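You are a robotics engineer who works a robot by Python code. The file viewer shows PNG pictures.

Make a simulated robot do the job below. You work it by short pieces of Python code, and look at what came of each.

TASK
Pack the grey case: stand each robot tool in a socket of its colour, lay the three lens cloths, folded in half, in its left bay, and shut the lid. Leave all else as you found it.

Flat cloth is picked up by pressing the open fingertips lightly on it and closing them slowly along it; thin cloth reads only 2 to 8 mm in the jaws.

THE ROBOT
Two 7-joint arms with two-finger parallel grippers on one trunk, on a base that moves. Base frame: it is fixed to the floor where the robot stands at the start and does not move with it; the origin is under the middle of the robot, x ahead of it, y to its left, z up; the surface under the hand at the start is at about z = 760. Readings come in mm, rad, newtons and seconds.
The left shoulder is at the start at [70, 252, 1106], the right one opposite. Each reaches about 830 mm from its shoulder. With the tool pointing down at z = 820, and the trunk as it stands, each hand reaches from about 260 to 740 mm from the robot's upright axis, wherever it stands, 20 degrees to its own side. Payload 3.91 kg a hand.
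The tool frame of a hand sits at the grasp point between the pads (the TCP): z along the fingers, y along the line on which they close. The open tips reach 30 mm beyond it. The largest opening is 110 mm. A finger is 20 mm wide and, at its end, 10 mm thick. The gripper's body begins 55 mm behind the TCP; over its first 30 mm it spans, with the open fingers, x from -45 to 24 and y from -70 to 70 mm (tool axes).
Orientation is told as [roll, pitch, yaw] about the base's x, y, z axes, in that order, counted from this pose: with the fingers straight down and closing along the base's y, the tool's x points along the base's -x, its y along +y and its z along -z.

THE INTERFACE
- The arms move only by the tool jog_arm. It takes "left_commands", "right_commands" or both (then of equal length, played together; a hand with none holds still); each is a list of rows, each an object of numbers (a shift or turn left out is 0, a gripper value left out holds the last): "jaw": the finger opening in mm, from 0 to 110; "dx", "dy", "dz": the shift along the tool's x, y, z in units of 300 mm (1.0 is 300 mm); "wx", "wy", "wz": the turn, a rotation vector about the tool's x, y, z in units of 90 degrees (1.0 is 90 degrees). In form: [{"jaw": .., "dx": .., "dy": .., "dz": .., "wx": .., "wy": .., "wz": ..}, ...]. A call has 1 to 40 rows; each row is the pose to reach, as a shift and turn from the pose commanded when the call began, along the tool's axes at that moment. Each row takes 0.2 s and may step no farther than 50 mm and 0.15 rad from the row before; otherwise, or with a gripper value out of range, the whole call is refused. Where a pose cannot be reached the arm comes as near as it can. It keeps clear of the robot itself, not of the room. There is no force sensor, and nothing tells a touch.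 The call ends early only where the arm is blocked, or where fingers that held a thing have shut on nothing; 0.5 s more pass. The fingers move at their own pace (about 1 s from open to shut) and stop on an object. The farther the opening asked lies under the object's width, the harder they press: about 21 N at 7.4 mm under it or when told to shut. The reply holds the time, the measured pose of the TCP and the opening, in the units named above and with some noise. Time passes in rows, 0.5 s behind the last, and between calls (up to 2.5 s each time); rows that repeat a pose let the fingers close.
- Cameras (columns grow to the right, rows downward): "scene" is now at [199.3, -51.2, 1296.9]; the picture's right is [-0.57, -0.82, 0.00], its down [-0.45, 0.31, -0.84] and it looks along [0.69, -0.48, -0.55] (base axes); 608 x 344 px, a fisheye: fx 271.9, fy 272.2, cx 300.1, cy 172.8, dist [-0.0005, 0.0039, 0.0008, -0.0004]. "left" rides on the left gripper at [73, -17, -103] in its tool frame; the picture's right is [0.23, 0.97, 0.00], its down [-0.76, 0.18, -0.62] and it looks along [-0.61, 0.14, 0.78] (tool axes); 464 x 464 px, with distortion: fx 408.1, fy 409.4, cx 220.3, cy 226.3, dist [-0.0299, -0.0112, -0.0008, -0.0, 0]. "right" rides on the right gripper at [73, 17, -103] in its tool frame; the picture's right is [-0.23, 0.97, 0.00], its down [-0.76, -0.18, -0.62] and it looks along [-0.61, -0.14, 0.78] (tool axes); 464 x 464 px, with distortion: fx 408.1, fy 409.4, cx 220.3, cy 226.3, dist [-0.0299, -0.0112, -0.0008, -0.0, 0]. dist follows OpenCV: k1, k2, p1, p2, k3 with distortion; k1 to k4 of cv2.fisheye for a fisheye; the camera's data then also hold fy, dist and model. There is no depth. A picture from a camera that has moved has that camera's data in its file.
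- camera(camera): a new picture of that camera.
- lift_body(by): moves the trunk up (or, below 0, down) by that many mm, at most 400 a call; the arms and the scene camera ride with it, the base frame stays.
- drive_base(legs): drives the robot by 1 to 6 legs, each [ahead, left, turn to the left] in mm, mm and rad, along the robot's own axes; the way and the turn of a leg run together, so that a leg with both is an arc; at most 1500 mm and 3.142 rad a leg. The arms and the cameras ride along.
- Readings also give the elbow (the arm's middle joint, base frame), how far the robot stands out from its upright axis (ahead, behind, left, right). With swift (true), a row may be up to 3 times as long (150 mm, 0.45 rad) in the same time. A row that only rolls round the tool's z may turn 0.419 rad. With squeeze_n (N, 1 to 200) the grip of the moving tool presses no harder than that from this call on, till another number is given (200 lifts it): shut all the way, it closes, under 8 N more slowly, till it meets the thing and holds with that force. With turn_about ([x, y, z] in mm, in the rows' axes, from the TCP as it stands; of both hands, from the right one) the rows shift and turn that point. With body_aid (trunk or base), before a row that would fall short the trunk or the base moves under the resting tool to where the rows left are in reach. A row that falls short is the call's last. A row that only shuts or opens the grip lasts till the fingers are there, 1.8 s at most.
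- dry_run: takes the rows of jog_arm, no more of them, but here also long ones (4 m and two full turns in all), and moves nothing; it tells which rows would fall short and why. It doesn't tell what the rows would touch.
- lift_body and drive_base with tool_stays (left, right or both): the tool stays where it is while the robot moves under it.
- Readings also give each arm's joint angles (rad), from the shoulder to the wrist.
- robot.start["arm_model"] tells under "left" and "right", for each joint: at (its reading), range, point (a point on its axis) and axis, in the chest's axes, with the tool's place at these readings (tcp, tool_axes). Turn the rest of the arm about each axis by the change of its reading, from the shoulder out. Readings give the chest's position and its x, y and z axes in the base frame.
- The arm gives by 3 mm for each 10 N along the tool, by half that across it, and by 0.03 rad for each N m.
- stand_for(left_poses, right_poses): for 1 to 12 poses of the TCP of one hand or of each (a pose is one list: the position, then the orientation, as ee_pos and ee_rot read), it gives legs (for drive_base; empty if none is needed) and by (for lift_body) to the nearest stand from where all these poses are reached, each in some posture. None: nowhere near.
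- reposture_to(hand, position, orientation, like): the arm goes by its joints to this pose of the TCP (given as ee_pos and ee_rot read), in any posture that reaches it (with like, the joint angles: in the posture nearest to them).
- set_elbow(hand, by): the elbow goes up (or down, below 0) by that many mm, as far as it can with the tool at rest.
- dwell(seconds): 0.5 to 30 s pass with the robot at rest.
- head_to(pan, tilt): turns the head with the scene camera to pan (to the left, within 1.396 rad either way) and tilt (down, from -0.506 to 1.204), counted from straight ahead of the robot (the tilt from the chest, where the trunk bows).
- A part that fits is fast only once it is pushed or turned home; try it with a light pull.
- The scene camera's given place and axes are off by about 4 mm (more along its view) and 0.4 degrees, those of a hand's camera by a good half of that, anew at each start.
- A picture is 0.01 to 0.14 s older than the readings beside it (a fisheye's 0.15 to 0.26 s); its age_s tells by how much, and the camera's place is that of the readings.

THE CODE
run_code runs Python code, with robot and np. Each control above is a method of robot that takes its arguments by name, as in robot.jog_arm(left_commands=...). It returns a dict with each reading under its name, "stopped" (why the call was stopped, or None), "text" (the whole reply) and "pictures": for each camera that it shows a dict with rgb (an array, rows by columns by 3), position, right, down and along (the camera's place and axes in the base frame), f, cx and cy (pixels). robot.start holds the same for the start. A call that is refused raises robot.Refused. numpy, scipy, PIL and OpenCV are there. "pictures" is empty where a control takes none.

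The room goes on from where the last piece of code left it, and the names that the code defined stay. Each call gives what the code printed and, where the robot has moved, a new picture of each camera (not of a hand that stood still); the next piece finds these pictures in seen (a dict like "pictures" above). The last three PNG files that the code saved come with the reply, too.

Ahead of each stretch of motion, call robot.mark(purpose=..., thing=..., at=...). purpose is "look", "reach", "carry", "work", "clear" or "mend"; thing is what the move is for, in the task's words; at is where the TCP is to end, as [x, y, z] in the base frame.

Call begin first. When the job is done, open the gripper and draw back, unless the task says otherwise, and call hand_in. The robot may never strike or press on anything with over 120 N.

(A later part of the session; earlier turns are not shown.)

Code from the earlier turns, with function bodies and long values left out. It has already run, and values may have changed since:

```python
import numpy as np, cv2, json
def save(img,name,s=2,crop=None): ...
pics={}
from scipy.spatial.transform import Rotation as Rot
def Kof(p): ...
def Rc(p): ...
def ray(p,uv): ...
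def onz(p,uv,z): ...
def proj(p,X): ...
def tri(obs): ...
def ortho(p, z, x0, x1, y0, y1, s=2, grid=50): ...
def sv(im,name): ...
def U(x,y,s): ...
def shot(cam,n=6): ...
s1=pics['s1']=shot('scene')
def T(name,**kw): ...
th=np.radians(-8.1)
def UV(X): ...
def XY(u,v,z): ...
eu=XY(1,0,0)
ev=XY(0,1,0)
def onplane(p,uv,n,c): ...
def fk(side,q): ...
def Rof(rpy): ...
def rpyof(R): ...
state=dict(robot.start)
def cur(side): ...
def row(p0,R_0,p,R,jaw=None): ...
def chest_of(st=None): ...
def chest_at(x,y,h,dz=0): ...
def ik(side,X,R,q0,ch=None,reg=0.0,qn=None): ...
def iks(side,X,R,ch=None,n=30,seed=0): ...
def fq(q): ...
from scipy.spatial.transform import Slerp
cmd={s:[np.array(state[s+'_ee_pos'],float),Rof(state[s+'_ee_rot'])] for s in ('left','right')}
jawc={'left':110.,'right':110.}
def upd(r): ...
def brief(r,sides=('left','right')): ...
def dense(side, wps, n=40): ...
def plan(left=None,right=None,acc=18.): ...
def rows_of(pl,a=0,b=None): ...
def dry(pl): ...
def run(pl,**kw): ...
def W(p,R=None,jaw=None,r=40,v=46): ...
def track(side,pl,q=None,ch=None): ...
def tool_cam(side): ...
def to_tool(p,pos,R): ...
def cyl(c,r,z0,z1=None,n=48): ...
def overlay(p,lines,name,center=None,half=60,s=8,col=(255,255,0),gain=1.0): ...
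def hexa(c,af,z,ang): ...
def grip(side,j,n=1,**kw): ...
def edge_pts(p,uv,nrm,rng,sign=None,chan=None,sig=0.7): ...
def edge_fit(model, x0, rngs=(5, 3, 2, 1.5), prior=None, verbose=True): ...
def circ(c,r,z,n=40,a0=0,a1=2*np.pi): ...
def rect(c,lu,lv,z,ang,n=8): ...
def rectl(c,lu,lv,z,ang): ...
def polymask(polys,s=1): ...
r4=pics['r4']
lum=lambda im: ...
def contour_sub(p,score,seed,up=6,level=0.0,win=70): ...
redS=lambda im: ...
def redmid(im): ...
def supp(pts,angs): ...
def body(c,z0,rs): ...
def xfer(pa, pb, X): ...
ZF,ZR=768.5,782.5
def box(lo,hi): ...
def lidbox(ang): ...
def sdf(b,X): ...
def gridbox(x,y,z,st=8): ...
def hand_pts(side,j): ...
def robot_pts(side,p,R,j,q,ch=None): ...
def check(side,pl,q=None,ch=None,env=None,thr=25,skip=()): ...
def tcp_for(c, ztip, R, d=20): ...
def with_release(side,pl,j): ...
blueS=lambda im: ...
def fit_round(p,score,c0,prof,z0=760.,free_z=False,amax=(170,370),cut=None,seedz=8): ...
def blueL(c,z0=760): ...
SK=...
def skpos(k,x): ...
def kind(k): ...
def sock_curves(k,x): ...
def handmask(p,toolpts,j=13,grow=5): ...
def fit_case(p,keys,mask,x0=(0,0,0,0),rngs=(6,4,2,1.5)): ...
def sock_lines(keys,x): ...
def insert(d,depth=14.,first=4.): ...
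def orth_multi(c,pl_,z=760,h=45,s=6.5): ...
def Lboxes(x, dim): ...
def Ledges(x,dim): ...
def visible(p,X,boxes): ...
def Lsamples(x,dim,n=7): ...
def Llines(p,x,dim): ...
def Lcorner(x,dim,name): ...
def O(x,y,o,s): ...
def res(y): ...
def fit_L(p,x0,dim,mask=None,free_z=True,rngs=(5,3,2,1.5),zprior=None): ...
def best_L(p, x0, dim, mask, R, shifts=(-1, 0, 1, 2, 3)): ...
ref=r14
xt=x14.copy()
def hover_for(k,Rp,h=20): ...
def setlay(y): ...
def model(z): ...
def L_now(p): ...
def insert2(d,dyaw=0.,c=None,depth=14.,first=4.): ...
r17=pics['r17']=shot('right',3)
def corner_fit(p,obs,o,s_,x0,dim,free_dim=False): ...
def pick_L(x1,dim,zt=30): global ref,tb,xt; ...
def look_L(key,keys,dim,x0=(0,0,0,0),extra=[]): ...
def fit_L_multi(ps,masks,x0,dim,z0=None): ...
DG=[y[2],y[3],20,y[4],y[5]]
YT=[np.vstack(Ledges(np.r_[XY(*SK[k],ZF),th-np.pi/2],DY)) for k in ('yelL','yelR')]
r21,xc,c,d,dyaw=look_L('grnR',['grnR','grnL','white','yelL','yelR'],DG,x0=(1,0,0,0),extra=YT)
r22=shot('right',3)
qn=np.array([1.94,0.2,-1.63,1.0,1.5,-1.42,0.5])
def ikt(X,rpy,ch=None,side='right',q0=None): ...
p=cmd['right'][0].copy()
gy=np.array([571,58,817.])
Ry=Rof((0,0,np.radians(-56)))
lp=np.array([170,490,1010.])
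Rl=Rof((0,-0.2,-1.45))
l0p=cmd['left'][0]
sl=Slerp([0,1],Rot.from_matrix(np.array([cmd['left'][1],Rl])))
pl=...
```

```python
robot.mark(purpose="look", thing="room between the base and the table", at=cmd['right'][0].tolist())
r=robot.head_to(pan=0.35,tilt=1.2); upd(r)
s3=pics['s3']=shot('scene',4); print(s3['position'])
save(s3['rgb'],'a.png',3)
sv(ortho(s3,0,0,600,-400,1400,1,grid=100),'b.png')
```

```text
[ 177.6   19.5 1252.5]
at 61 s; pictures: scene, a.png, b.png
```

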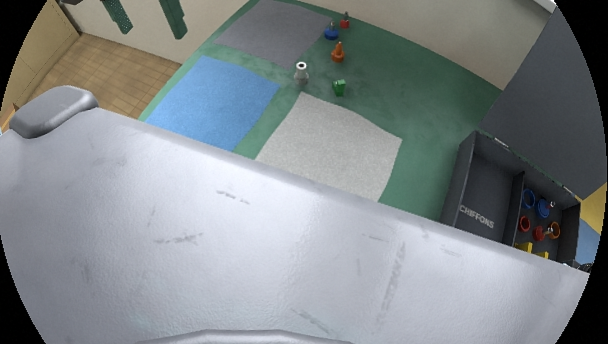

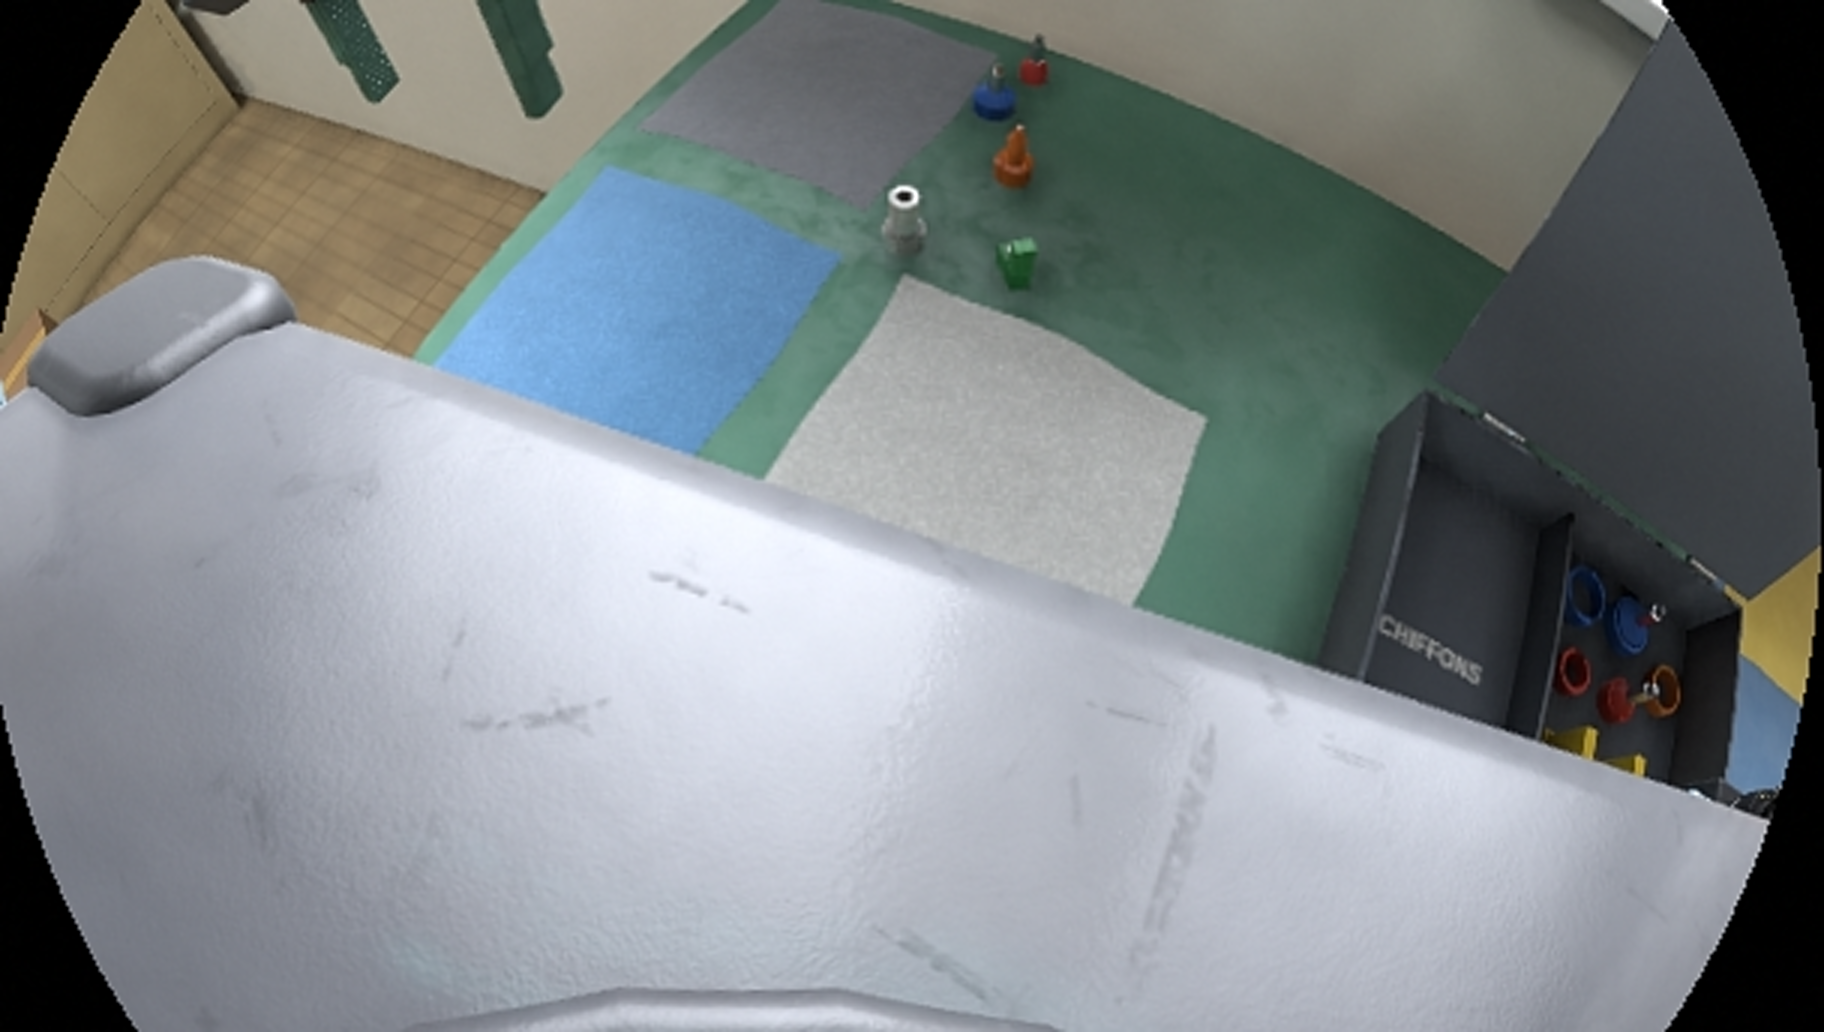

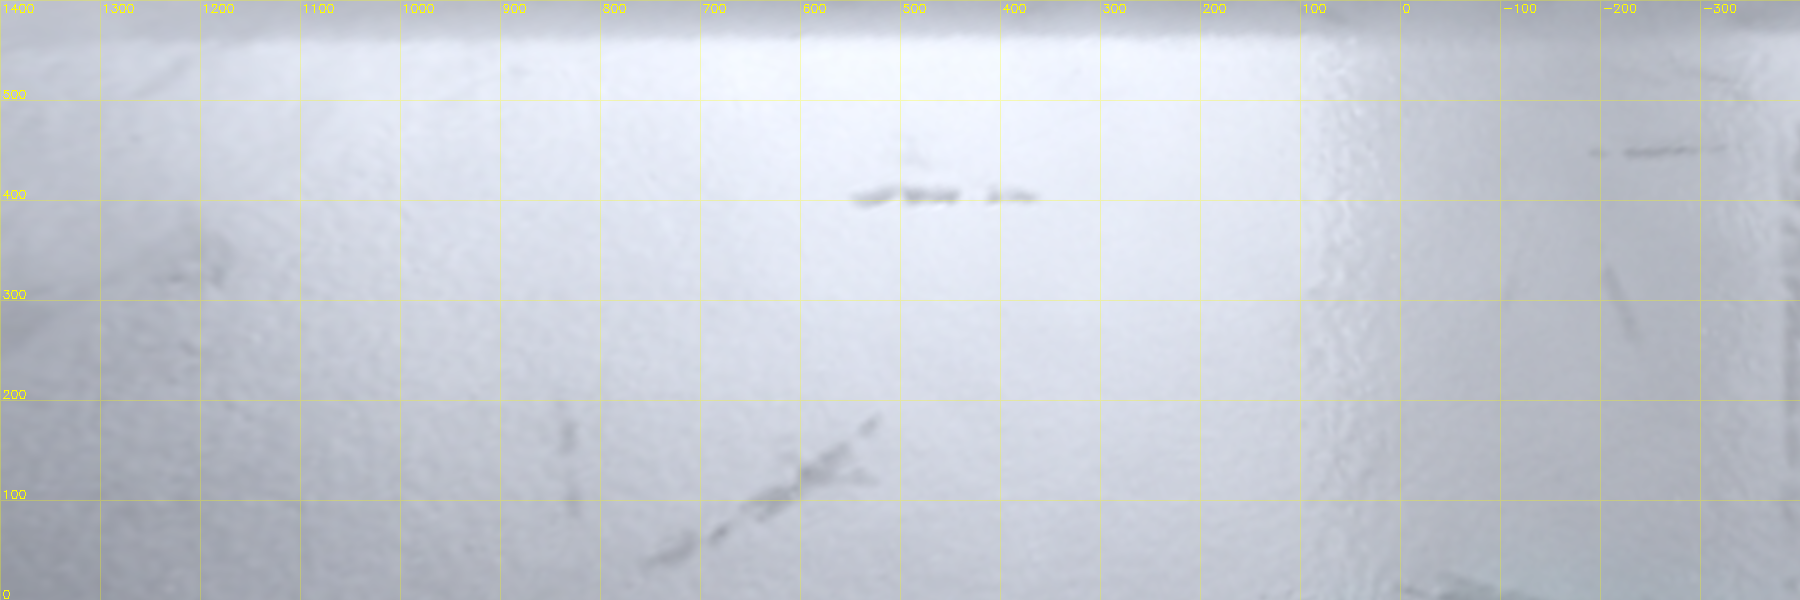

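```python
sv(np.vstack([ortho(r17,z,-100,500,-1000,0,1,grid=100) for z in (0,250)]),'a.png')
sv(np.vstack([ortho(s1,z,150,550,-100,1100,1.3,grid=100) for z in (0,250)]),'b.png')
```

```text
at 61 s; pictures: a.png, b.png
```

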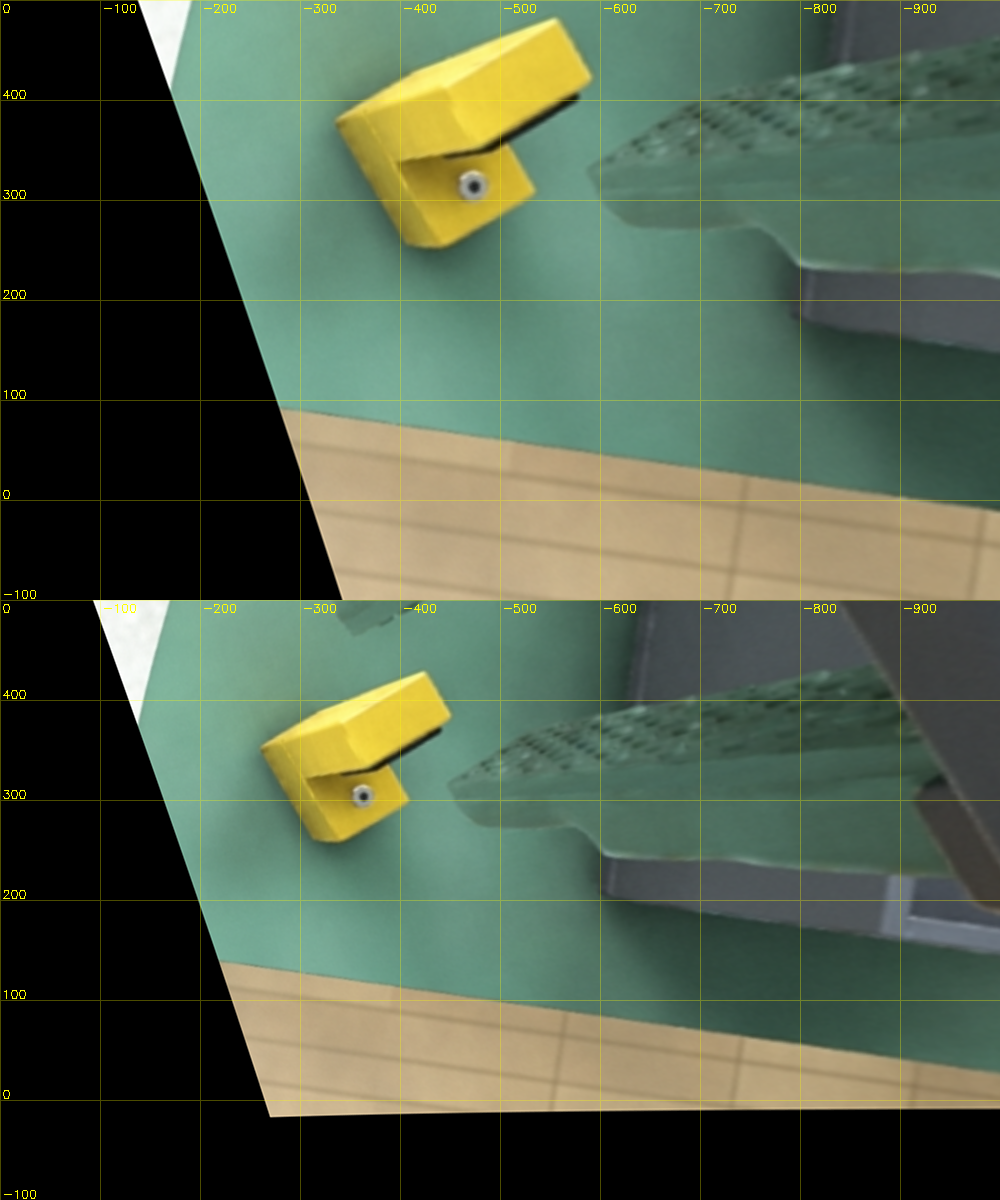

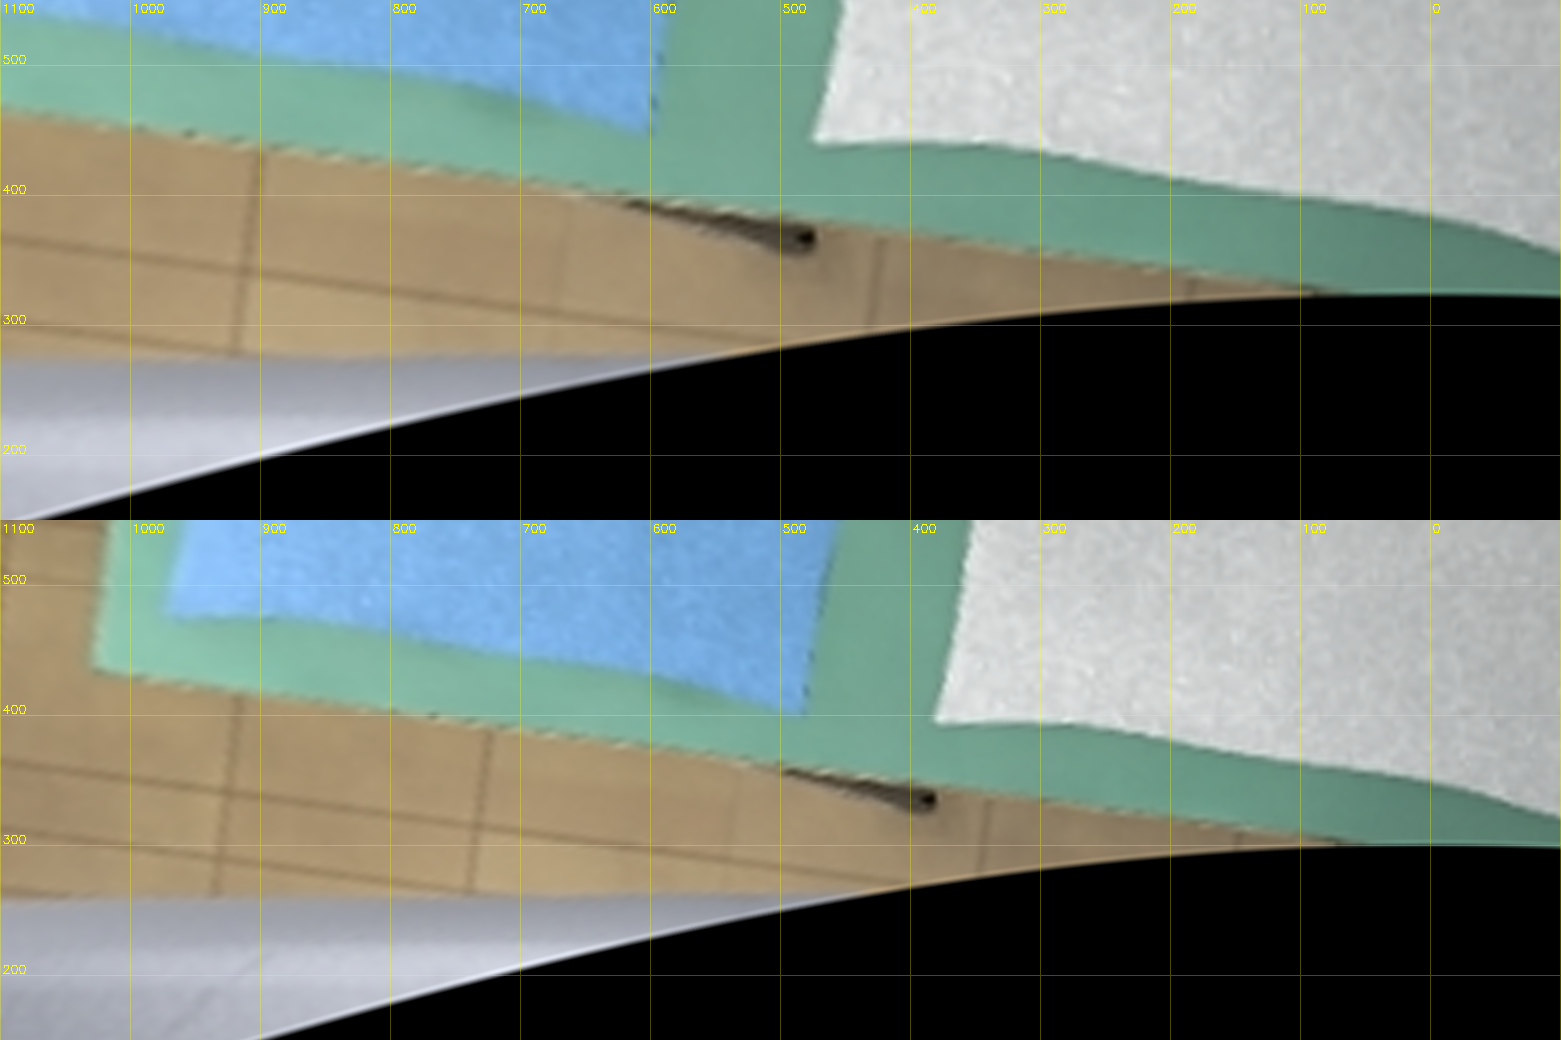

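```python
robot.mark(purpose="look", thing="robot tools and the case", at=p.tolist())
r=robot.head_to(pan=0.0,tilt=0.85); upd(r)
robot.mark(purpose="clear", thing="green robot tool", at=p.tolist())
grip('right',30)
robot.mark(purpose="reach", thing="left green robot tool", at=gy.tolist())
pl=plan(right=[W(p+[0,0,74],r=35),W(XY(450,-130,899),Rof((0,0,-0.6)),r=90),W(gy+[-12,-20,66],Ry,r=25),W(gy+[-2,2,42],Ry)])
check('right',pl)
if dry(pl): run(pl)
r23=shot('right',3)
hd=np.radians(34); x0=np.array([571+10*np.cos(hd),58+10*np.sin(hd),761,hd])
DG=[31.8,15.6,20,12,45.8]
overlay(r23,Llines(r23,x0,DG),'a.png',np.r_[x0[:2],785],80,7,col=(255,0,255),gain=1.2);
```

```text
t 63.2 stopped: None
  right [266.0, -479.8, 825.0] [-0.001, 0.0, -0.148] open 30.1 q [2.04, 1.91, -1.89, 2.31, 1.34, -1.31, 0.58] elb [-14.1, -575.0, 1102.0]
  base [-1.3, 1.9, -0.002] chest [51.9, -0.2, 1118.2] out [450.0, 300.0, 620.0, 640.0]
right end q [2.01, -0.08, -1.67, 0.99, 1.57, -1.46, 2.05] elbow [ 397.6 -194.3 1083.7] margin 0.09 err 0.0 close: {}
18 rows; dry: every row is in reach
t 67.2 stopped: None
  right [568.6, 60.4, 858.7] [-0.002, -0.004, -0.977] open 30.1 q [2.02, -0.09, -1.66, 0.99, 1.56, -1.47, 2.06] elb [398.2, -194.0, 1081.9]
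  base [-1.3, 1.9, -0.002] chest [52.3, -0.1, 1116.0] out [630.0, 300.0, 620.0, 310.0]
a.png origin 167 36 scale 7
at 67 s; pictures: scene, right, a.png
```

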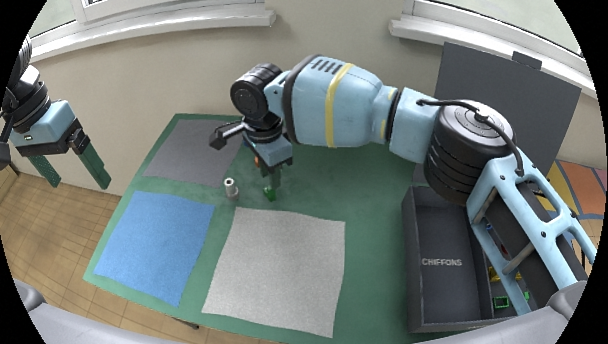

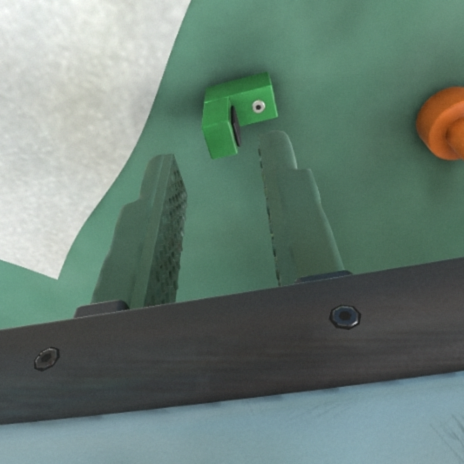

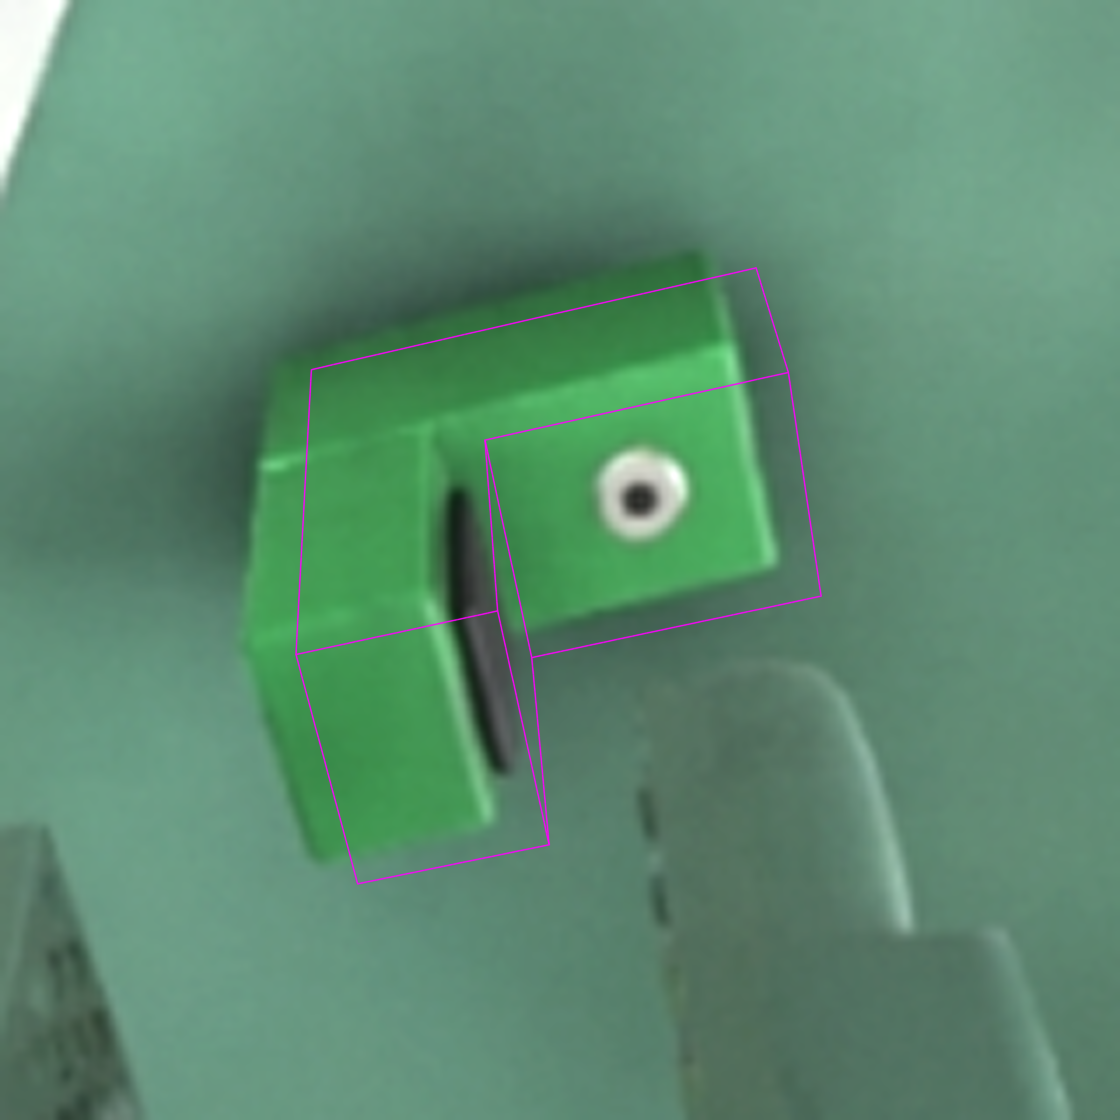

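```python
x1=corner_fit(r23,{'a+':(274,356),'b+':(706,247),'c+':(735,344),'c-':(779,565),'f+':(240,643),'e+':(434,598),'e-':(495,824),'f-':(314,866)},(167,36),7,x0,DG)
x1=fit_L(r23,x1,DG,rngs=(2,1.5,1))
overlay(r23,Llines(r23,x1,DG),'b.png',np.r_[x0[:2],785],60,7,col=(255,0,255),gain=1.2)
if 756<x1[2]<764: gy,Ry=pick_L(x1,DG,zt=27)
```

```text
[576.113, 63.202, 759.753, 0.625] [-1.2  0.5 -0.1 -0.4 -0.3  0.3 -0.5  0.6  0.1 -0.3  0.8 -0.9  1.  -0.  -0.2  0.3]
n 67 med res 0.17
L fit [575.711, 64.033, 761.132, 0.613]
b.png origin 187 56 scale 7
right end q [1.95, -0.09, -1.69, 0.96, 1.53, -1.41, 2.02] elbow [ 395.1 -191.7 1059.7] margin 0.31 err 0.0 close: {}
t 68.4 stopped: None
  right [567.9, 58.6, 817.9] [0.002, 0.002, -0.96] open 30.1 q [1.94, -0.09, -1.68, 0.96, 1.51, -1.41, 2.03] elb [395.0, -193.0, 1057.8]
  base [-1.3, 1.9, -0.002] chest [52.2, 0.0, 1116.0] out [620.0, 300.0, 620.0, 310.0]
n 69 med res 0.31
L fit [576.011, 61.196, 759.137, 0.633]
upright in hand [-2.7 -1.2  0. ]
t 68.9 stopped: None
  right [567.8, 58.5, 817.7] [0.002, 0.002, -0.96] open 13.0 q [1.94, -0.09, -1.68, 0.96, 1.51, -1.41, 2.03] elb [394.9, -192.9, 1056.9]
  base [-1.3, 1.9, -0.002] chest [52.2, -0.1, 1116.0] out [620.0, 300.0, 620.0, 310.0]
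best 137 [575.42, 61.093, 760.135, 0.615]
at 69 s; pictures: scene, right, b.png, a.png
```

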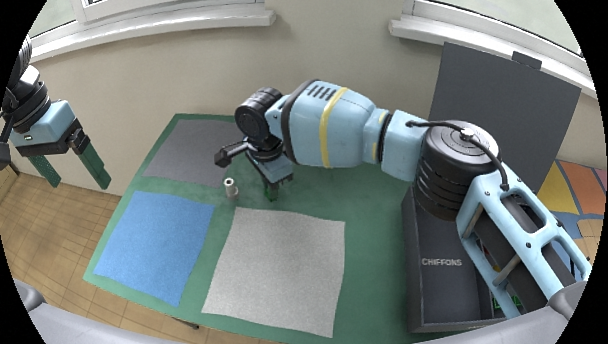

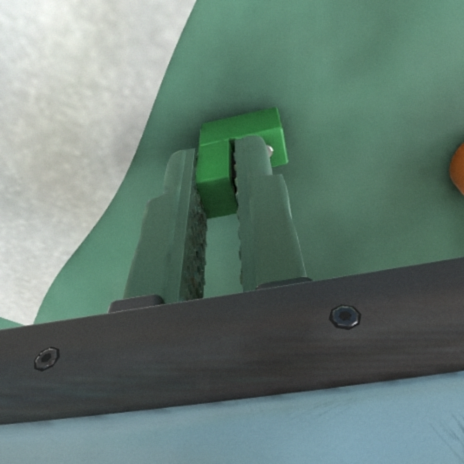

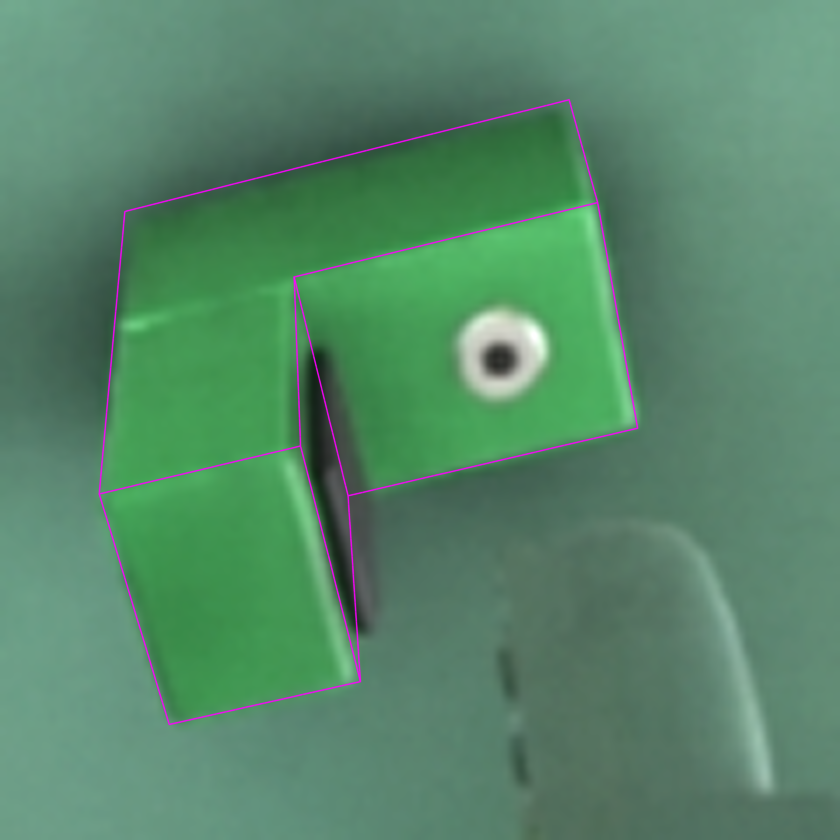

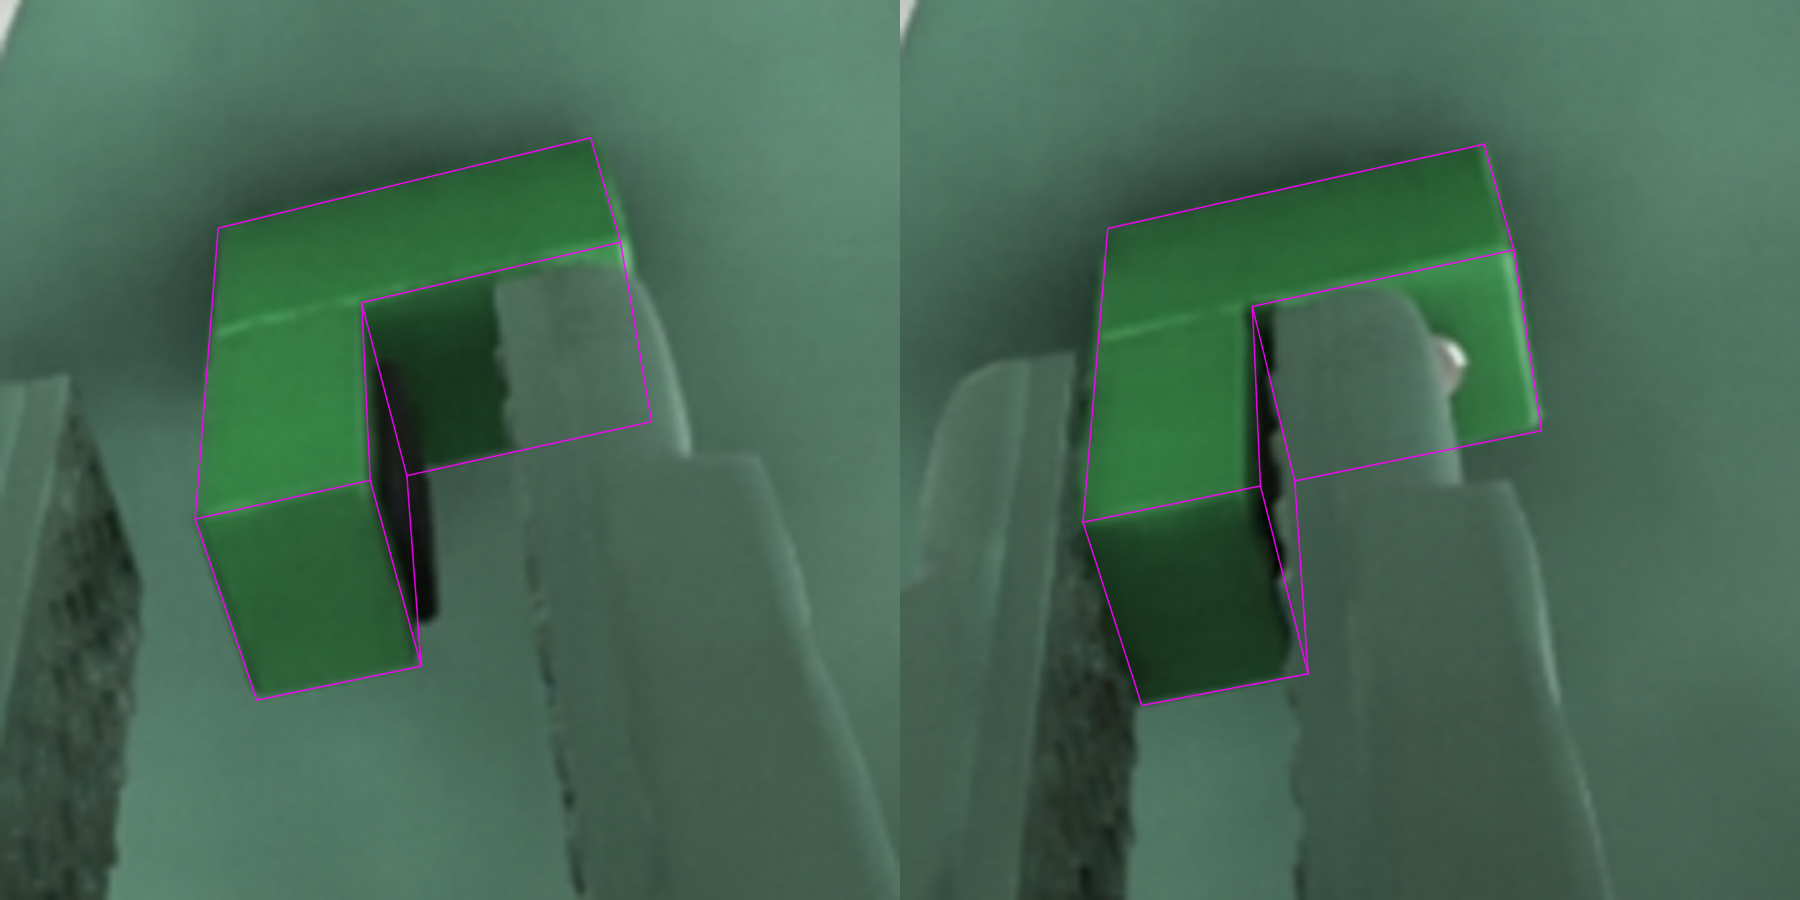

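```python
Rp=Rof((0,0,th-0.005)); hp=hover_for('grnL',Rp)
robot.mark(purpose="carry", thing="green robot tool to a green socket", at=(hp-[0,0,34]).tolist())
pl=plan(right=[W(gy+[-3,-3,50],r=25),W(XY(450,-90,920),Rof((0,0,-0.7)),r=90),W(hp+[8,10,56],Rp,r=30),W(hp,Rp)])
check('right',pl)
if dry(pl): run(pl)
GT=[np.vstack(Ledges(np.r_[XY(*SK['grnR'],ZF),th-np.pi/2],DG))]
r24,xc,c,d,dyaw=look_L('grnL',['grnR','grnL','white','yelL','yelR'],DG,x0=(1,0,0,0),extra=YT+GT)
```

```text
tool in hand [-2.3  7.7 57.6]
right end q [2.05, 1.87, -1.77, 2.44, 1.4, -1.42, 0.73] elbow [   0.4 -579.  1102.4] margin 0.04 err 0.0 close: {}
17 rows; dry: every row is in reach
t 72.8 stopped: None
  right [268.7, -436.4, 859.9] [0.0, -0.003, -0.148] open 13.0 q [2.07, 1.87, -1.78, 2.44, 1.4, -1.42, 0.73] elb [-1.0, -578.9, 1100.9]
  base [-1.3, 1.9, -0.002] chest [52.1, -0.1, 1116.2] out [450.0, 300.0, 620.0, 650.0]
n 123 med res 0.11
case [0.415, -0.605, -0.223, -0.001]
tool [ 272.1 -428.4  802.5] shift [  1.1  -1.5 -20.2] 0.002
a.png origin 32 0 scale 3.6
at 73 s; pictures: scene, right, a.png
```

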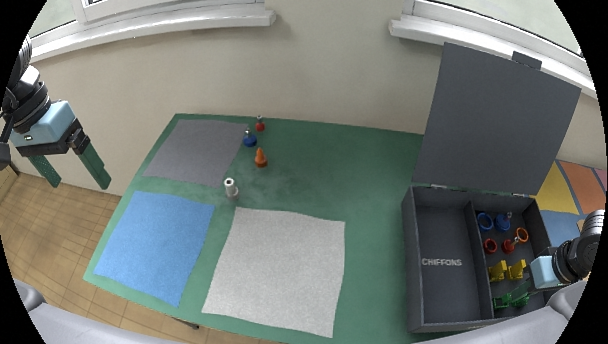

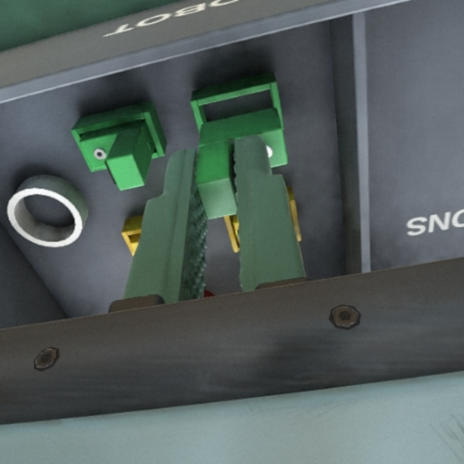

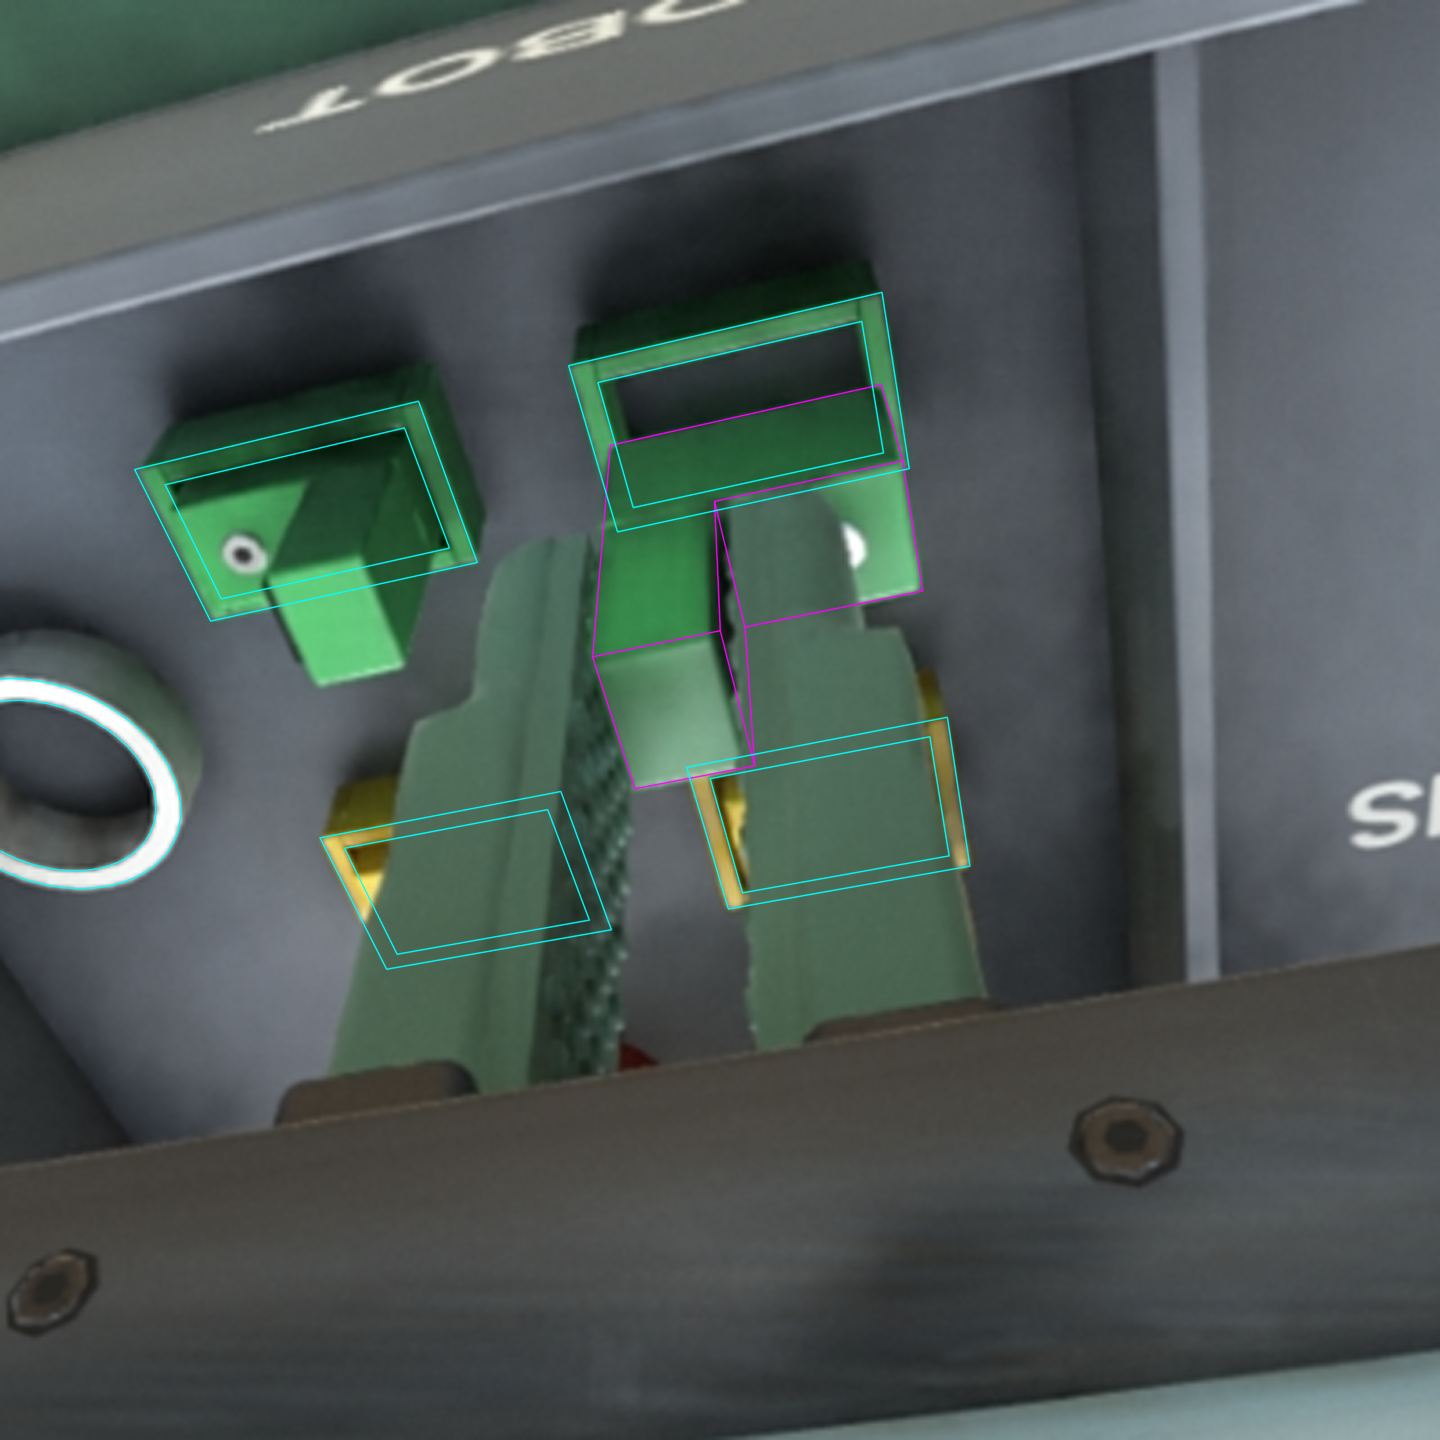

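```python
ok=insert2(d-0.2*eu,dyaw,c)
r25=shot('right',3)
overlay(r25,[xfer(ref,r25,l) for l in Llines(ref,xt,DG)],'a.png',(230,150),100,5,col=(255,0,255),gain=1.3);
# divider geometry
for nm,pp,q in (('div top R',r24,(32+1157/3.6,55/3.6)),('div top L',r24,(32+1198/3.6,48/3.6)),('div top R',r24,(32+1187/3.6,980/3.6)),('div top L',r24,(32+1218/3.6,978/3.6))):
    print(nm,[UV(onz(pp,q,z)) for z in (805,812)])
print('div foot',UV(onz(r24,(32+1078/3.6,100/3.6),ZF)),UV(onz(r24,(32+1130/3.6,900/3.6),ZF)))
print('div top R from r4',UV(onplane(r4,U(1366,768,3),ev,-338.5)))
```

```text
t 74.0 stopped: None
  right [270.0, -438.6, 835.6] [0.0, -0.001, -0.141] open 13.0 q [2.02, 1.85, -1.84, 2.41, 1.33, -1.34, 0.73] elb [6.1, -580.2, 1101.9]
  base [-1.3, 1.9, -0.002] chest [52.2, -0.1, 1116.2] out [450.0, 300.0, 620.0, 650.0]
held up by -0.1
t 74.8 stopped: None
  right [269.9, -438.5, 825.3] [0.0, -0.001, -0.14] open 13.0 q [2.0, 1.84, -1.86, 2.4, 1.3, -1.31, 0.74] elb [9.8, -581.0, 1103.0]
  base [-1.3, 1.9, -0.002] chest [52.2, -0.1, 1116.2] out [450.0, 300.0, 620.0, 650.0]
held up by -0.4
a.png origin 130 50 scale 5
div top R [array([ 293.9, -338.2,  805. ]), array([ 292.1, -339.9,  812. ])]
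div top L [array([ 294.2, -334.2,  805. ]), array([ 292.3, -336.1,  812. ])]
div top R [array([ 424.8, -338.5,  805. ]), array([ 417.2, -340.2,  812. ])]
div top L [array([ 425.5, -333.9,  805. ]), array([ 417.8, -335.8,  812. ])]
div foot [ 306.5 -339.   768.5] [ 441.7 -339.2  768.5]
div top R from r4 [ 572.3 -338.5  810.1]
at 75 s; pictures: scene, right, a.png
```

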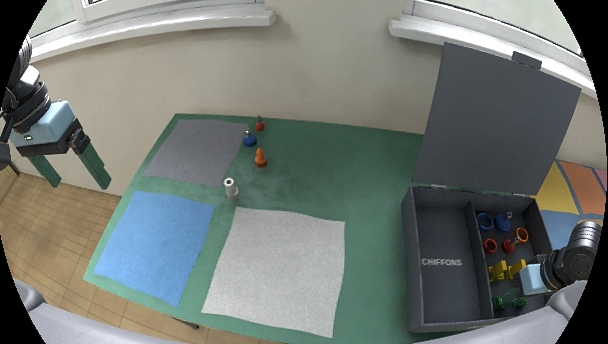

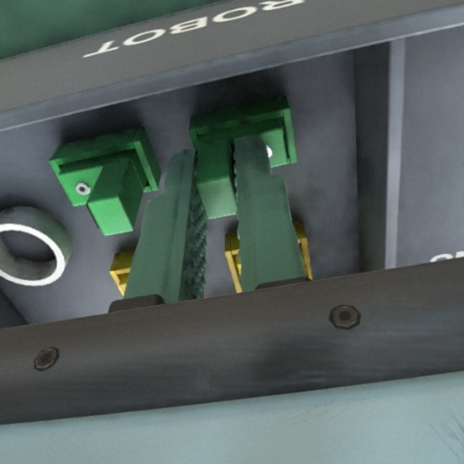

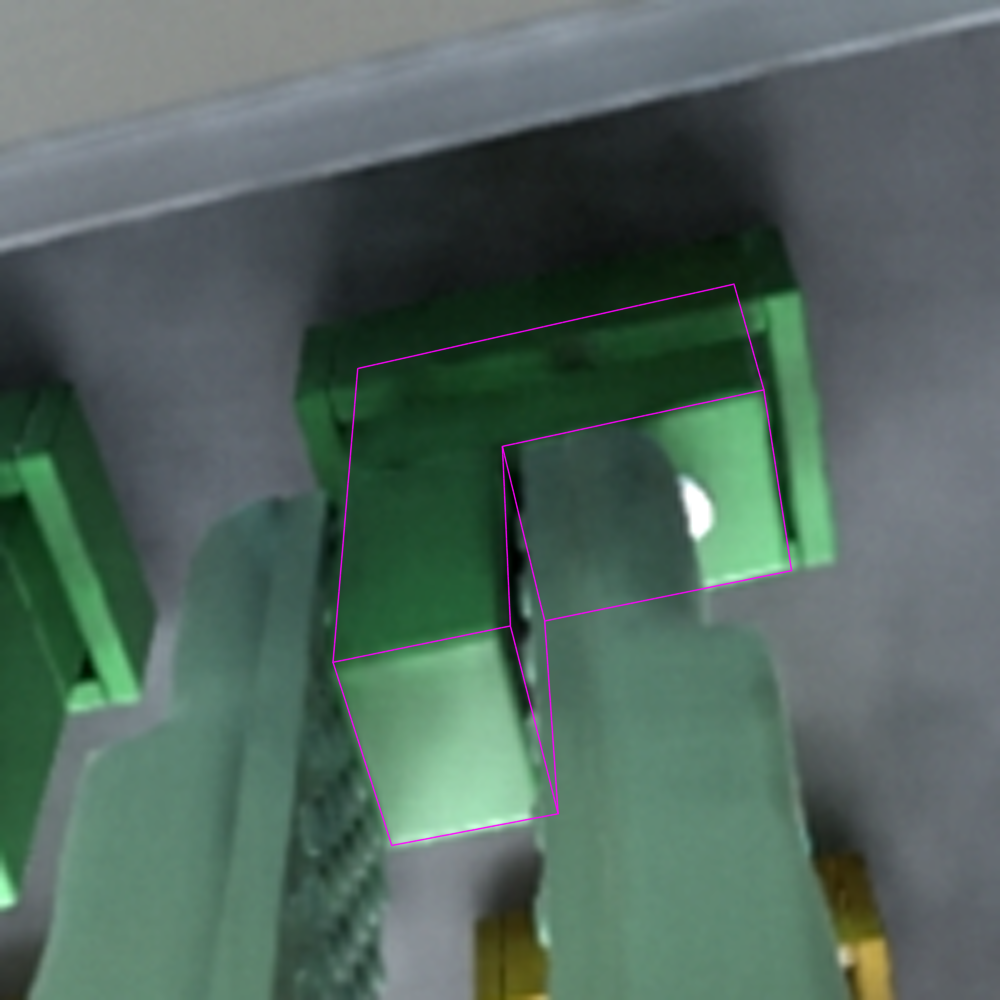

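```python
def base_pose(): return np.array(state['robot x, y, heading'],float)
def T2(b): return Rot.from_euler('z',b[2]).as_matrix(),np.array([b[0],b[1],0])
def leg_to(bt):
    b=base_pose(); R,t=T2(b); d=R.T@(np.array([bt[0],bt[1],0])-t); ph=bt[2]-b[2]
    if abs(ph)<1e-3: return [float(d[0]),float(d[1]),0.]
    M=np.array([[np.sin(ph),-(1-np.cos(ph))],[1-np.cos(ph),np.sin(ph)]])/ph
    a=np.linalg.solve(M,d[:2]); return [float(a[0]),float(a[1]),float(ph)]
def before_drive(bt,p,R):
    R1,t1=T2(base_pose()); R2,t2=T2(bt); return R1@R2.T@(np.array(p,float)-t2)+t1,R1@R2.T@R
def drive(bt,**kw):
    b0=base_pose(); t0=state['t']; leg=leg_to(bt); print('leg',np.round(leg,2).tolist())
    r=robot.drive_base(legs=[leg],**kw); upd(r); brief(r)
    if r['stopped']: print(r['text'])
    R1,t1=T2(b0); R2,t2=T2(base_pose())
    for s_ in ('left','right'):
        if kw.get('tool_stays') in (s_,'both'): pn,Rn=cmd[s_]
        else: pn=R2@R1.T@(cmd[s_][0]-t1)+t2; Rn=R2@R1.T@cmd[s_][1]
        pm,Rm=cur(s_); print('  ',s_,'cmd-meas',pn-pm,np.round(Rot.from_matrix(Rn@Rm.T).as_rotvec(),3).tolist())
        cmd[s_]=[pn,Rn] if np.linalg.norm(pn-pm)<3 else [pm,Rm]
    return r
p=cmd['right'][0].copy()
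robot.mark(purpose="clear", thing="green robot tool", at=p.tolist())
grip('right',24)
B2=np.r_[XY(0,150,0)[:2],th+0.5]
wh=np.array([577,153.]); Rw=Rof((0,0,0.25))
robot.mark(purpose="reach", thing="white robot tool", at=[577,153,825])
pp,Rr=before_drive(B2,np.r_[wh,895]+[-8,-3,0],Rw); print(pp)
pl=plan(right=[W(p+[0,0,74],r=35),W(pp,Rr,jaw=44)]); check('right',pl)
if dry(pl): run(pl); drive(B2)
r26=shot('right',3)
overlay(r26,cyl(wh,16,760,778)+cyl(wh,11,778,815),'a.png',np.r_[wh,785],80,7,col=(255,0,255));
```

```text
t 75.3 stopped: None
  right [269.9, -438.5, 825.3] [0.0, -0.001, -0.14] open 23.9 q [2.0, 1.84, -1.86, 2.4, 1.3, -1.31, 0.74] elb [9.8, -581.0, 1103.0]
  base [-1.3, 1.9, -0.002] chest [52.2, -0.1, 1116.2] out [450.0, 300.0, 620.0, 650.0]
[ 511.9 -190.   895. ]
right end q [2.09, 0.71, -1.65, 1.79, 1.56, -1.5, 1.19] elbow [ 341.5 -446.5 1107.5] margin 0.07 err 0.0 close: {}
12 rows; dry: every row is in reach
t 78.1 stopped: None
  right [511.3, -189.3, 894.4] [0.002, 0.005, -0.108] open 44.0 q [2.1, 0.71, -1.66, 1.79, 1.57, -1.5, 1.19] elb [341.8, -446.2, 1108.0]
  base [-1.3, 1.9, -0.002] chest [52.6, 0.1, 1114.8] out [560.0, 300.0, 620.0, 510.0]
leg [48.34, 141.06, 0.36]
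t 80.1 stopped: None
  left [287.1, 590.7, 1050.6] [0.002, 0.002, 0.349] open 110.0 q [2.49, 1.21, -1.59, 2.12, -1.25, 1.8, -2.2] elb [25.8, 735.2, 1161.0]
  right [569.5, 140.1, 894.3] [0.002, 0.003, 0.239] open 44.0 q [2.1, 0.71, -1.66, 1.79, 1.57, -1.49, 1.19] elb [497.0, -158.2, 1108.0]
  base [23.3, 146.3, 0.347] chest [73.3, 162.2, 1114.8] out [560.0, 300.0, 620.0, 520.0]
   left cmd-meas [ 1.1  1.1 -0.6] [-0.001, -0.003, 0.0]
   right cmd-meas [1.6 1.3 0.7] [-0.001, -0.003, -0.001]
a.png origin 163 22 scale 7
at 80 s; pictures: scene, right, left, a.png
```

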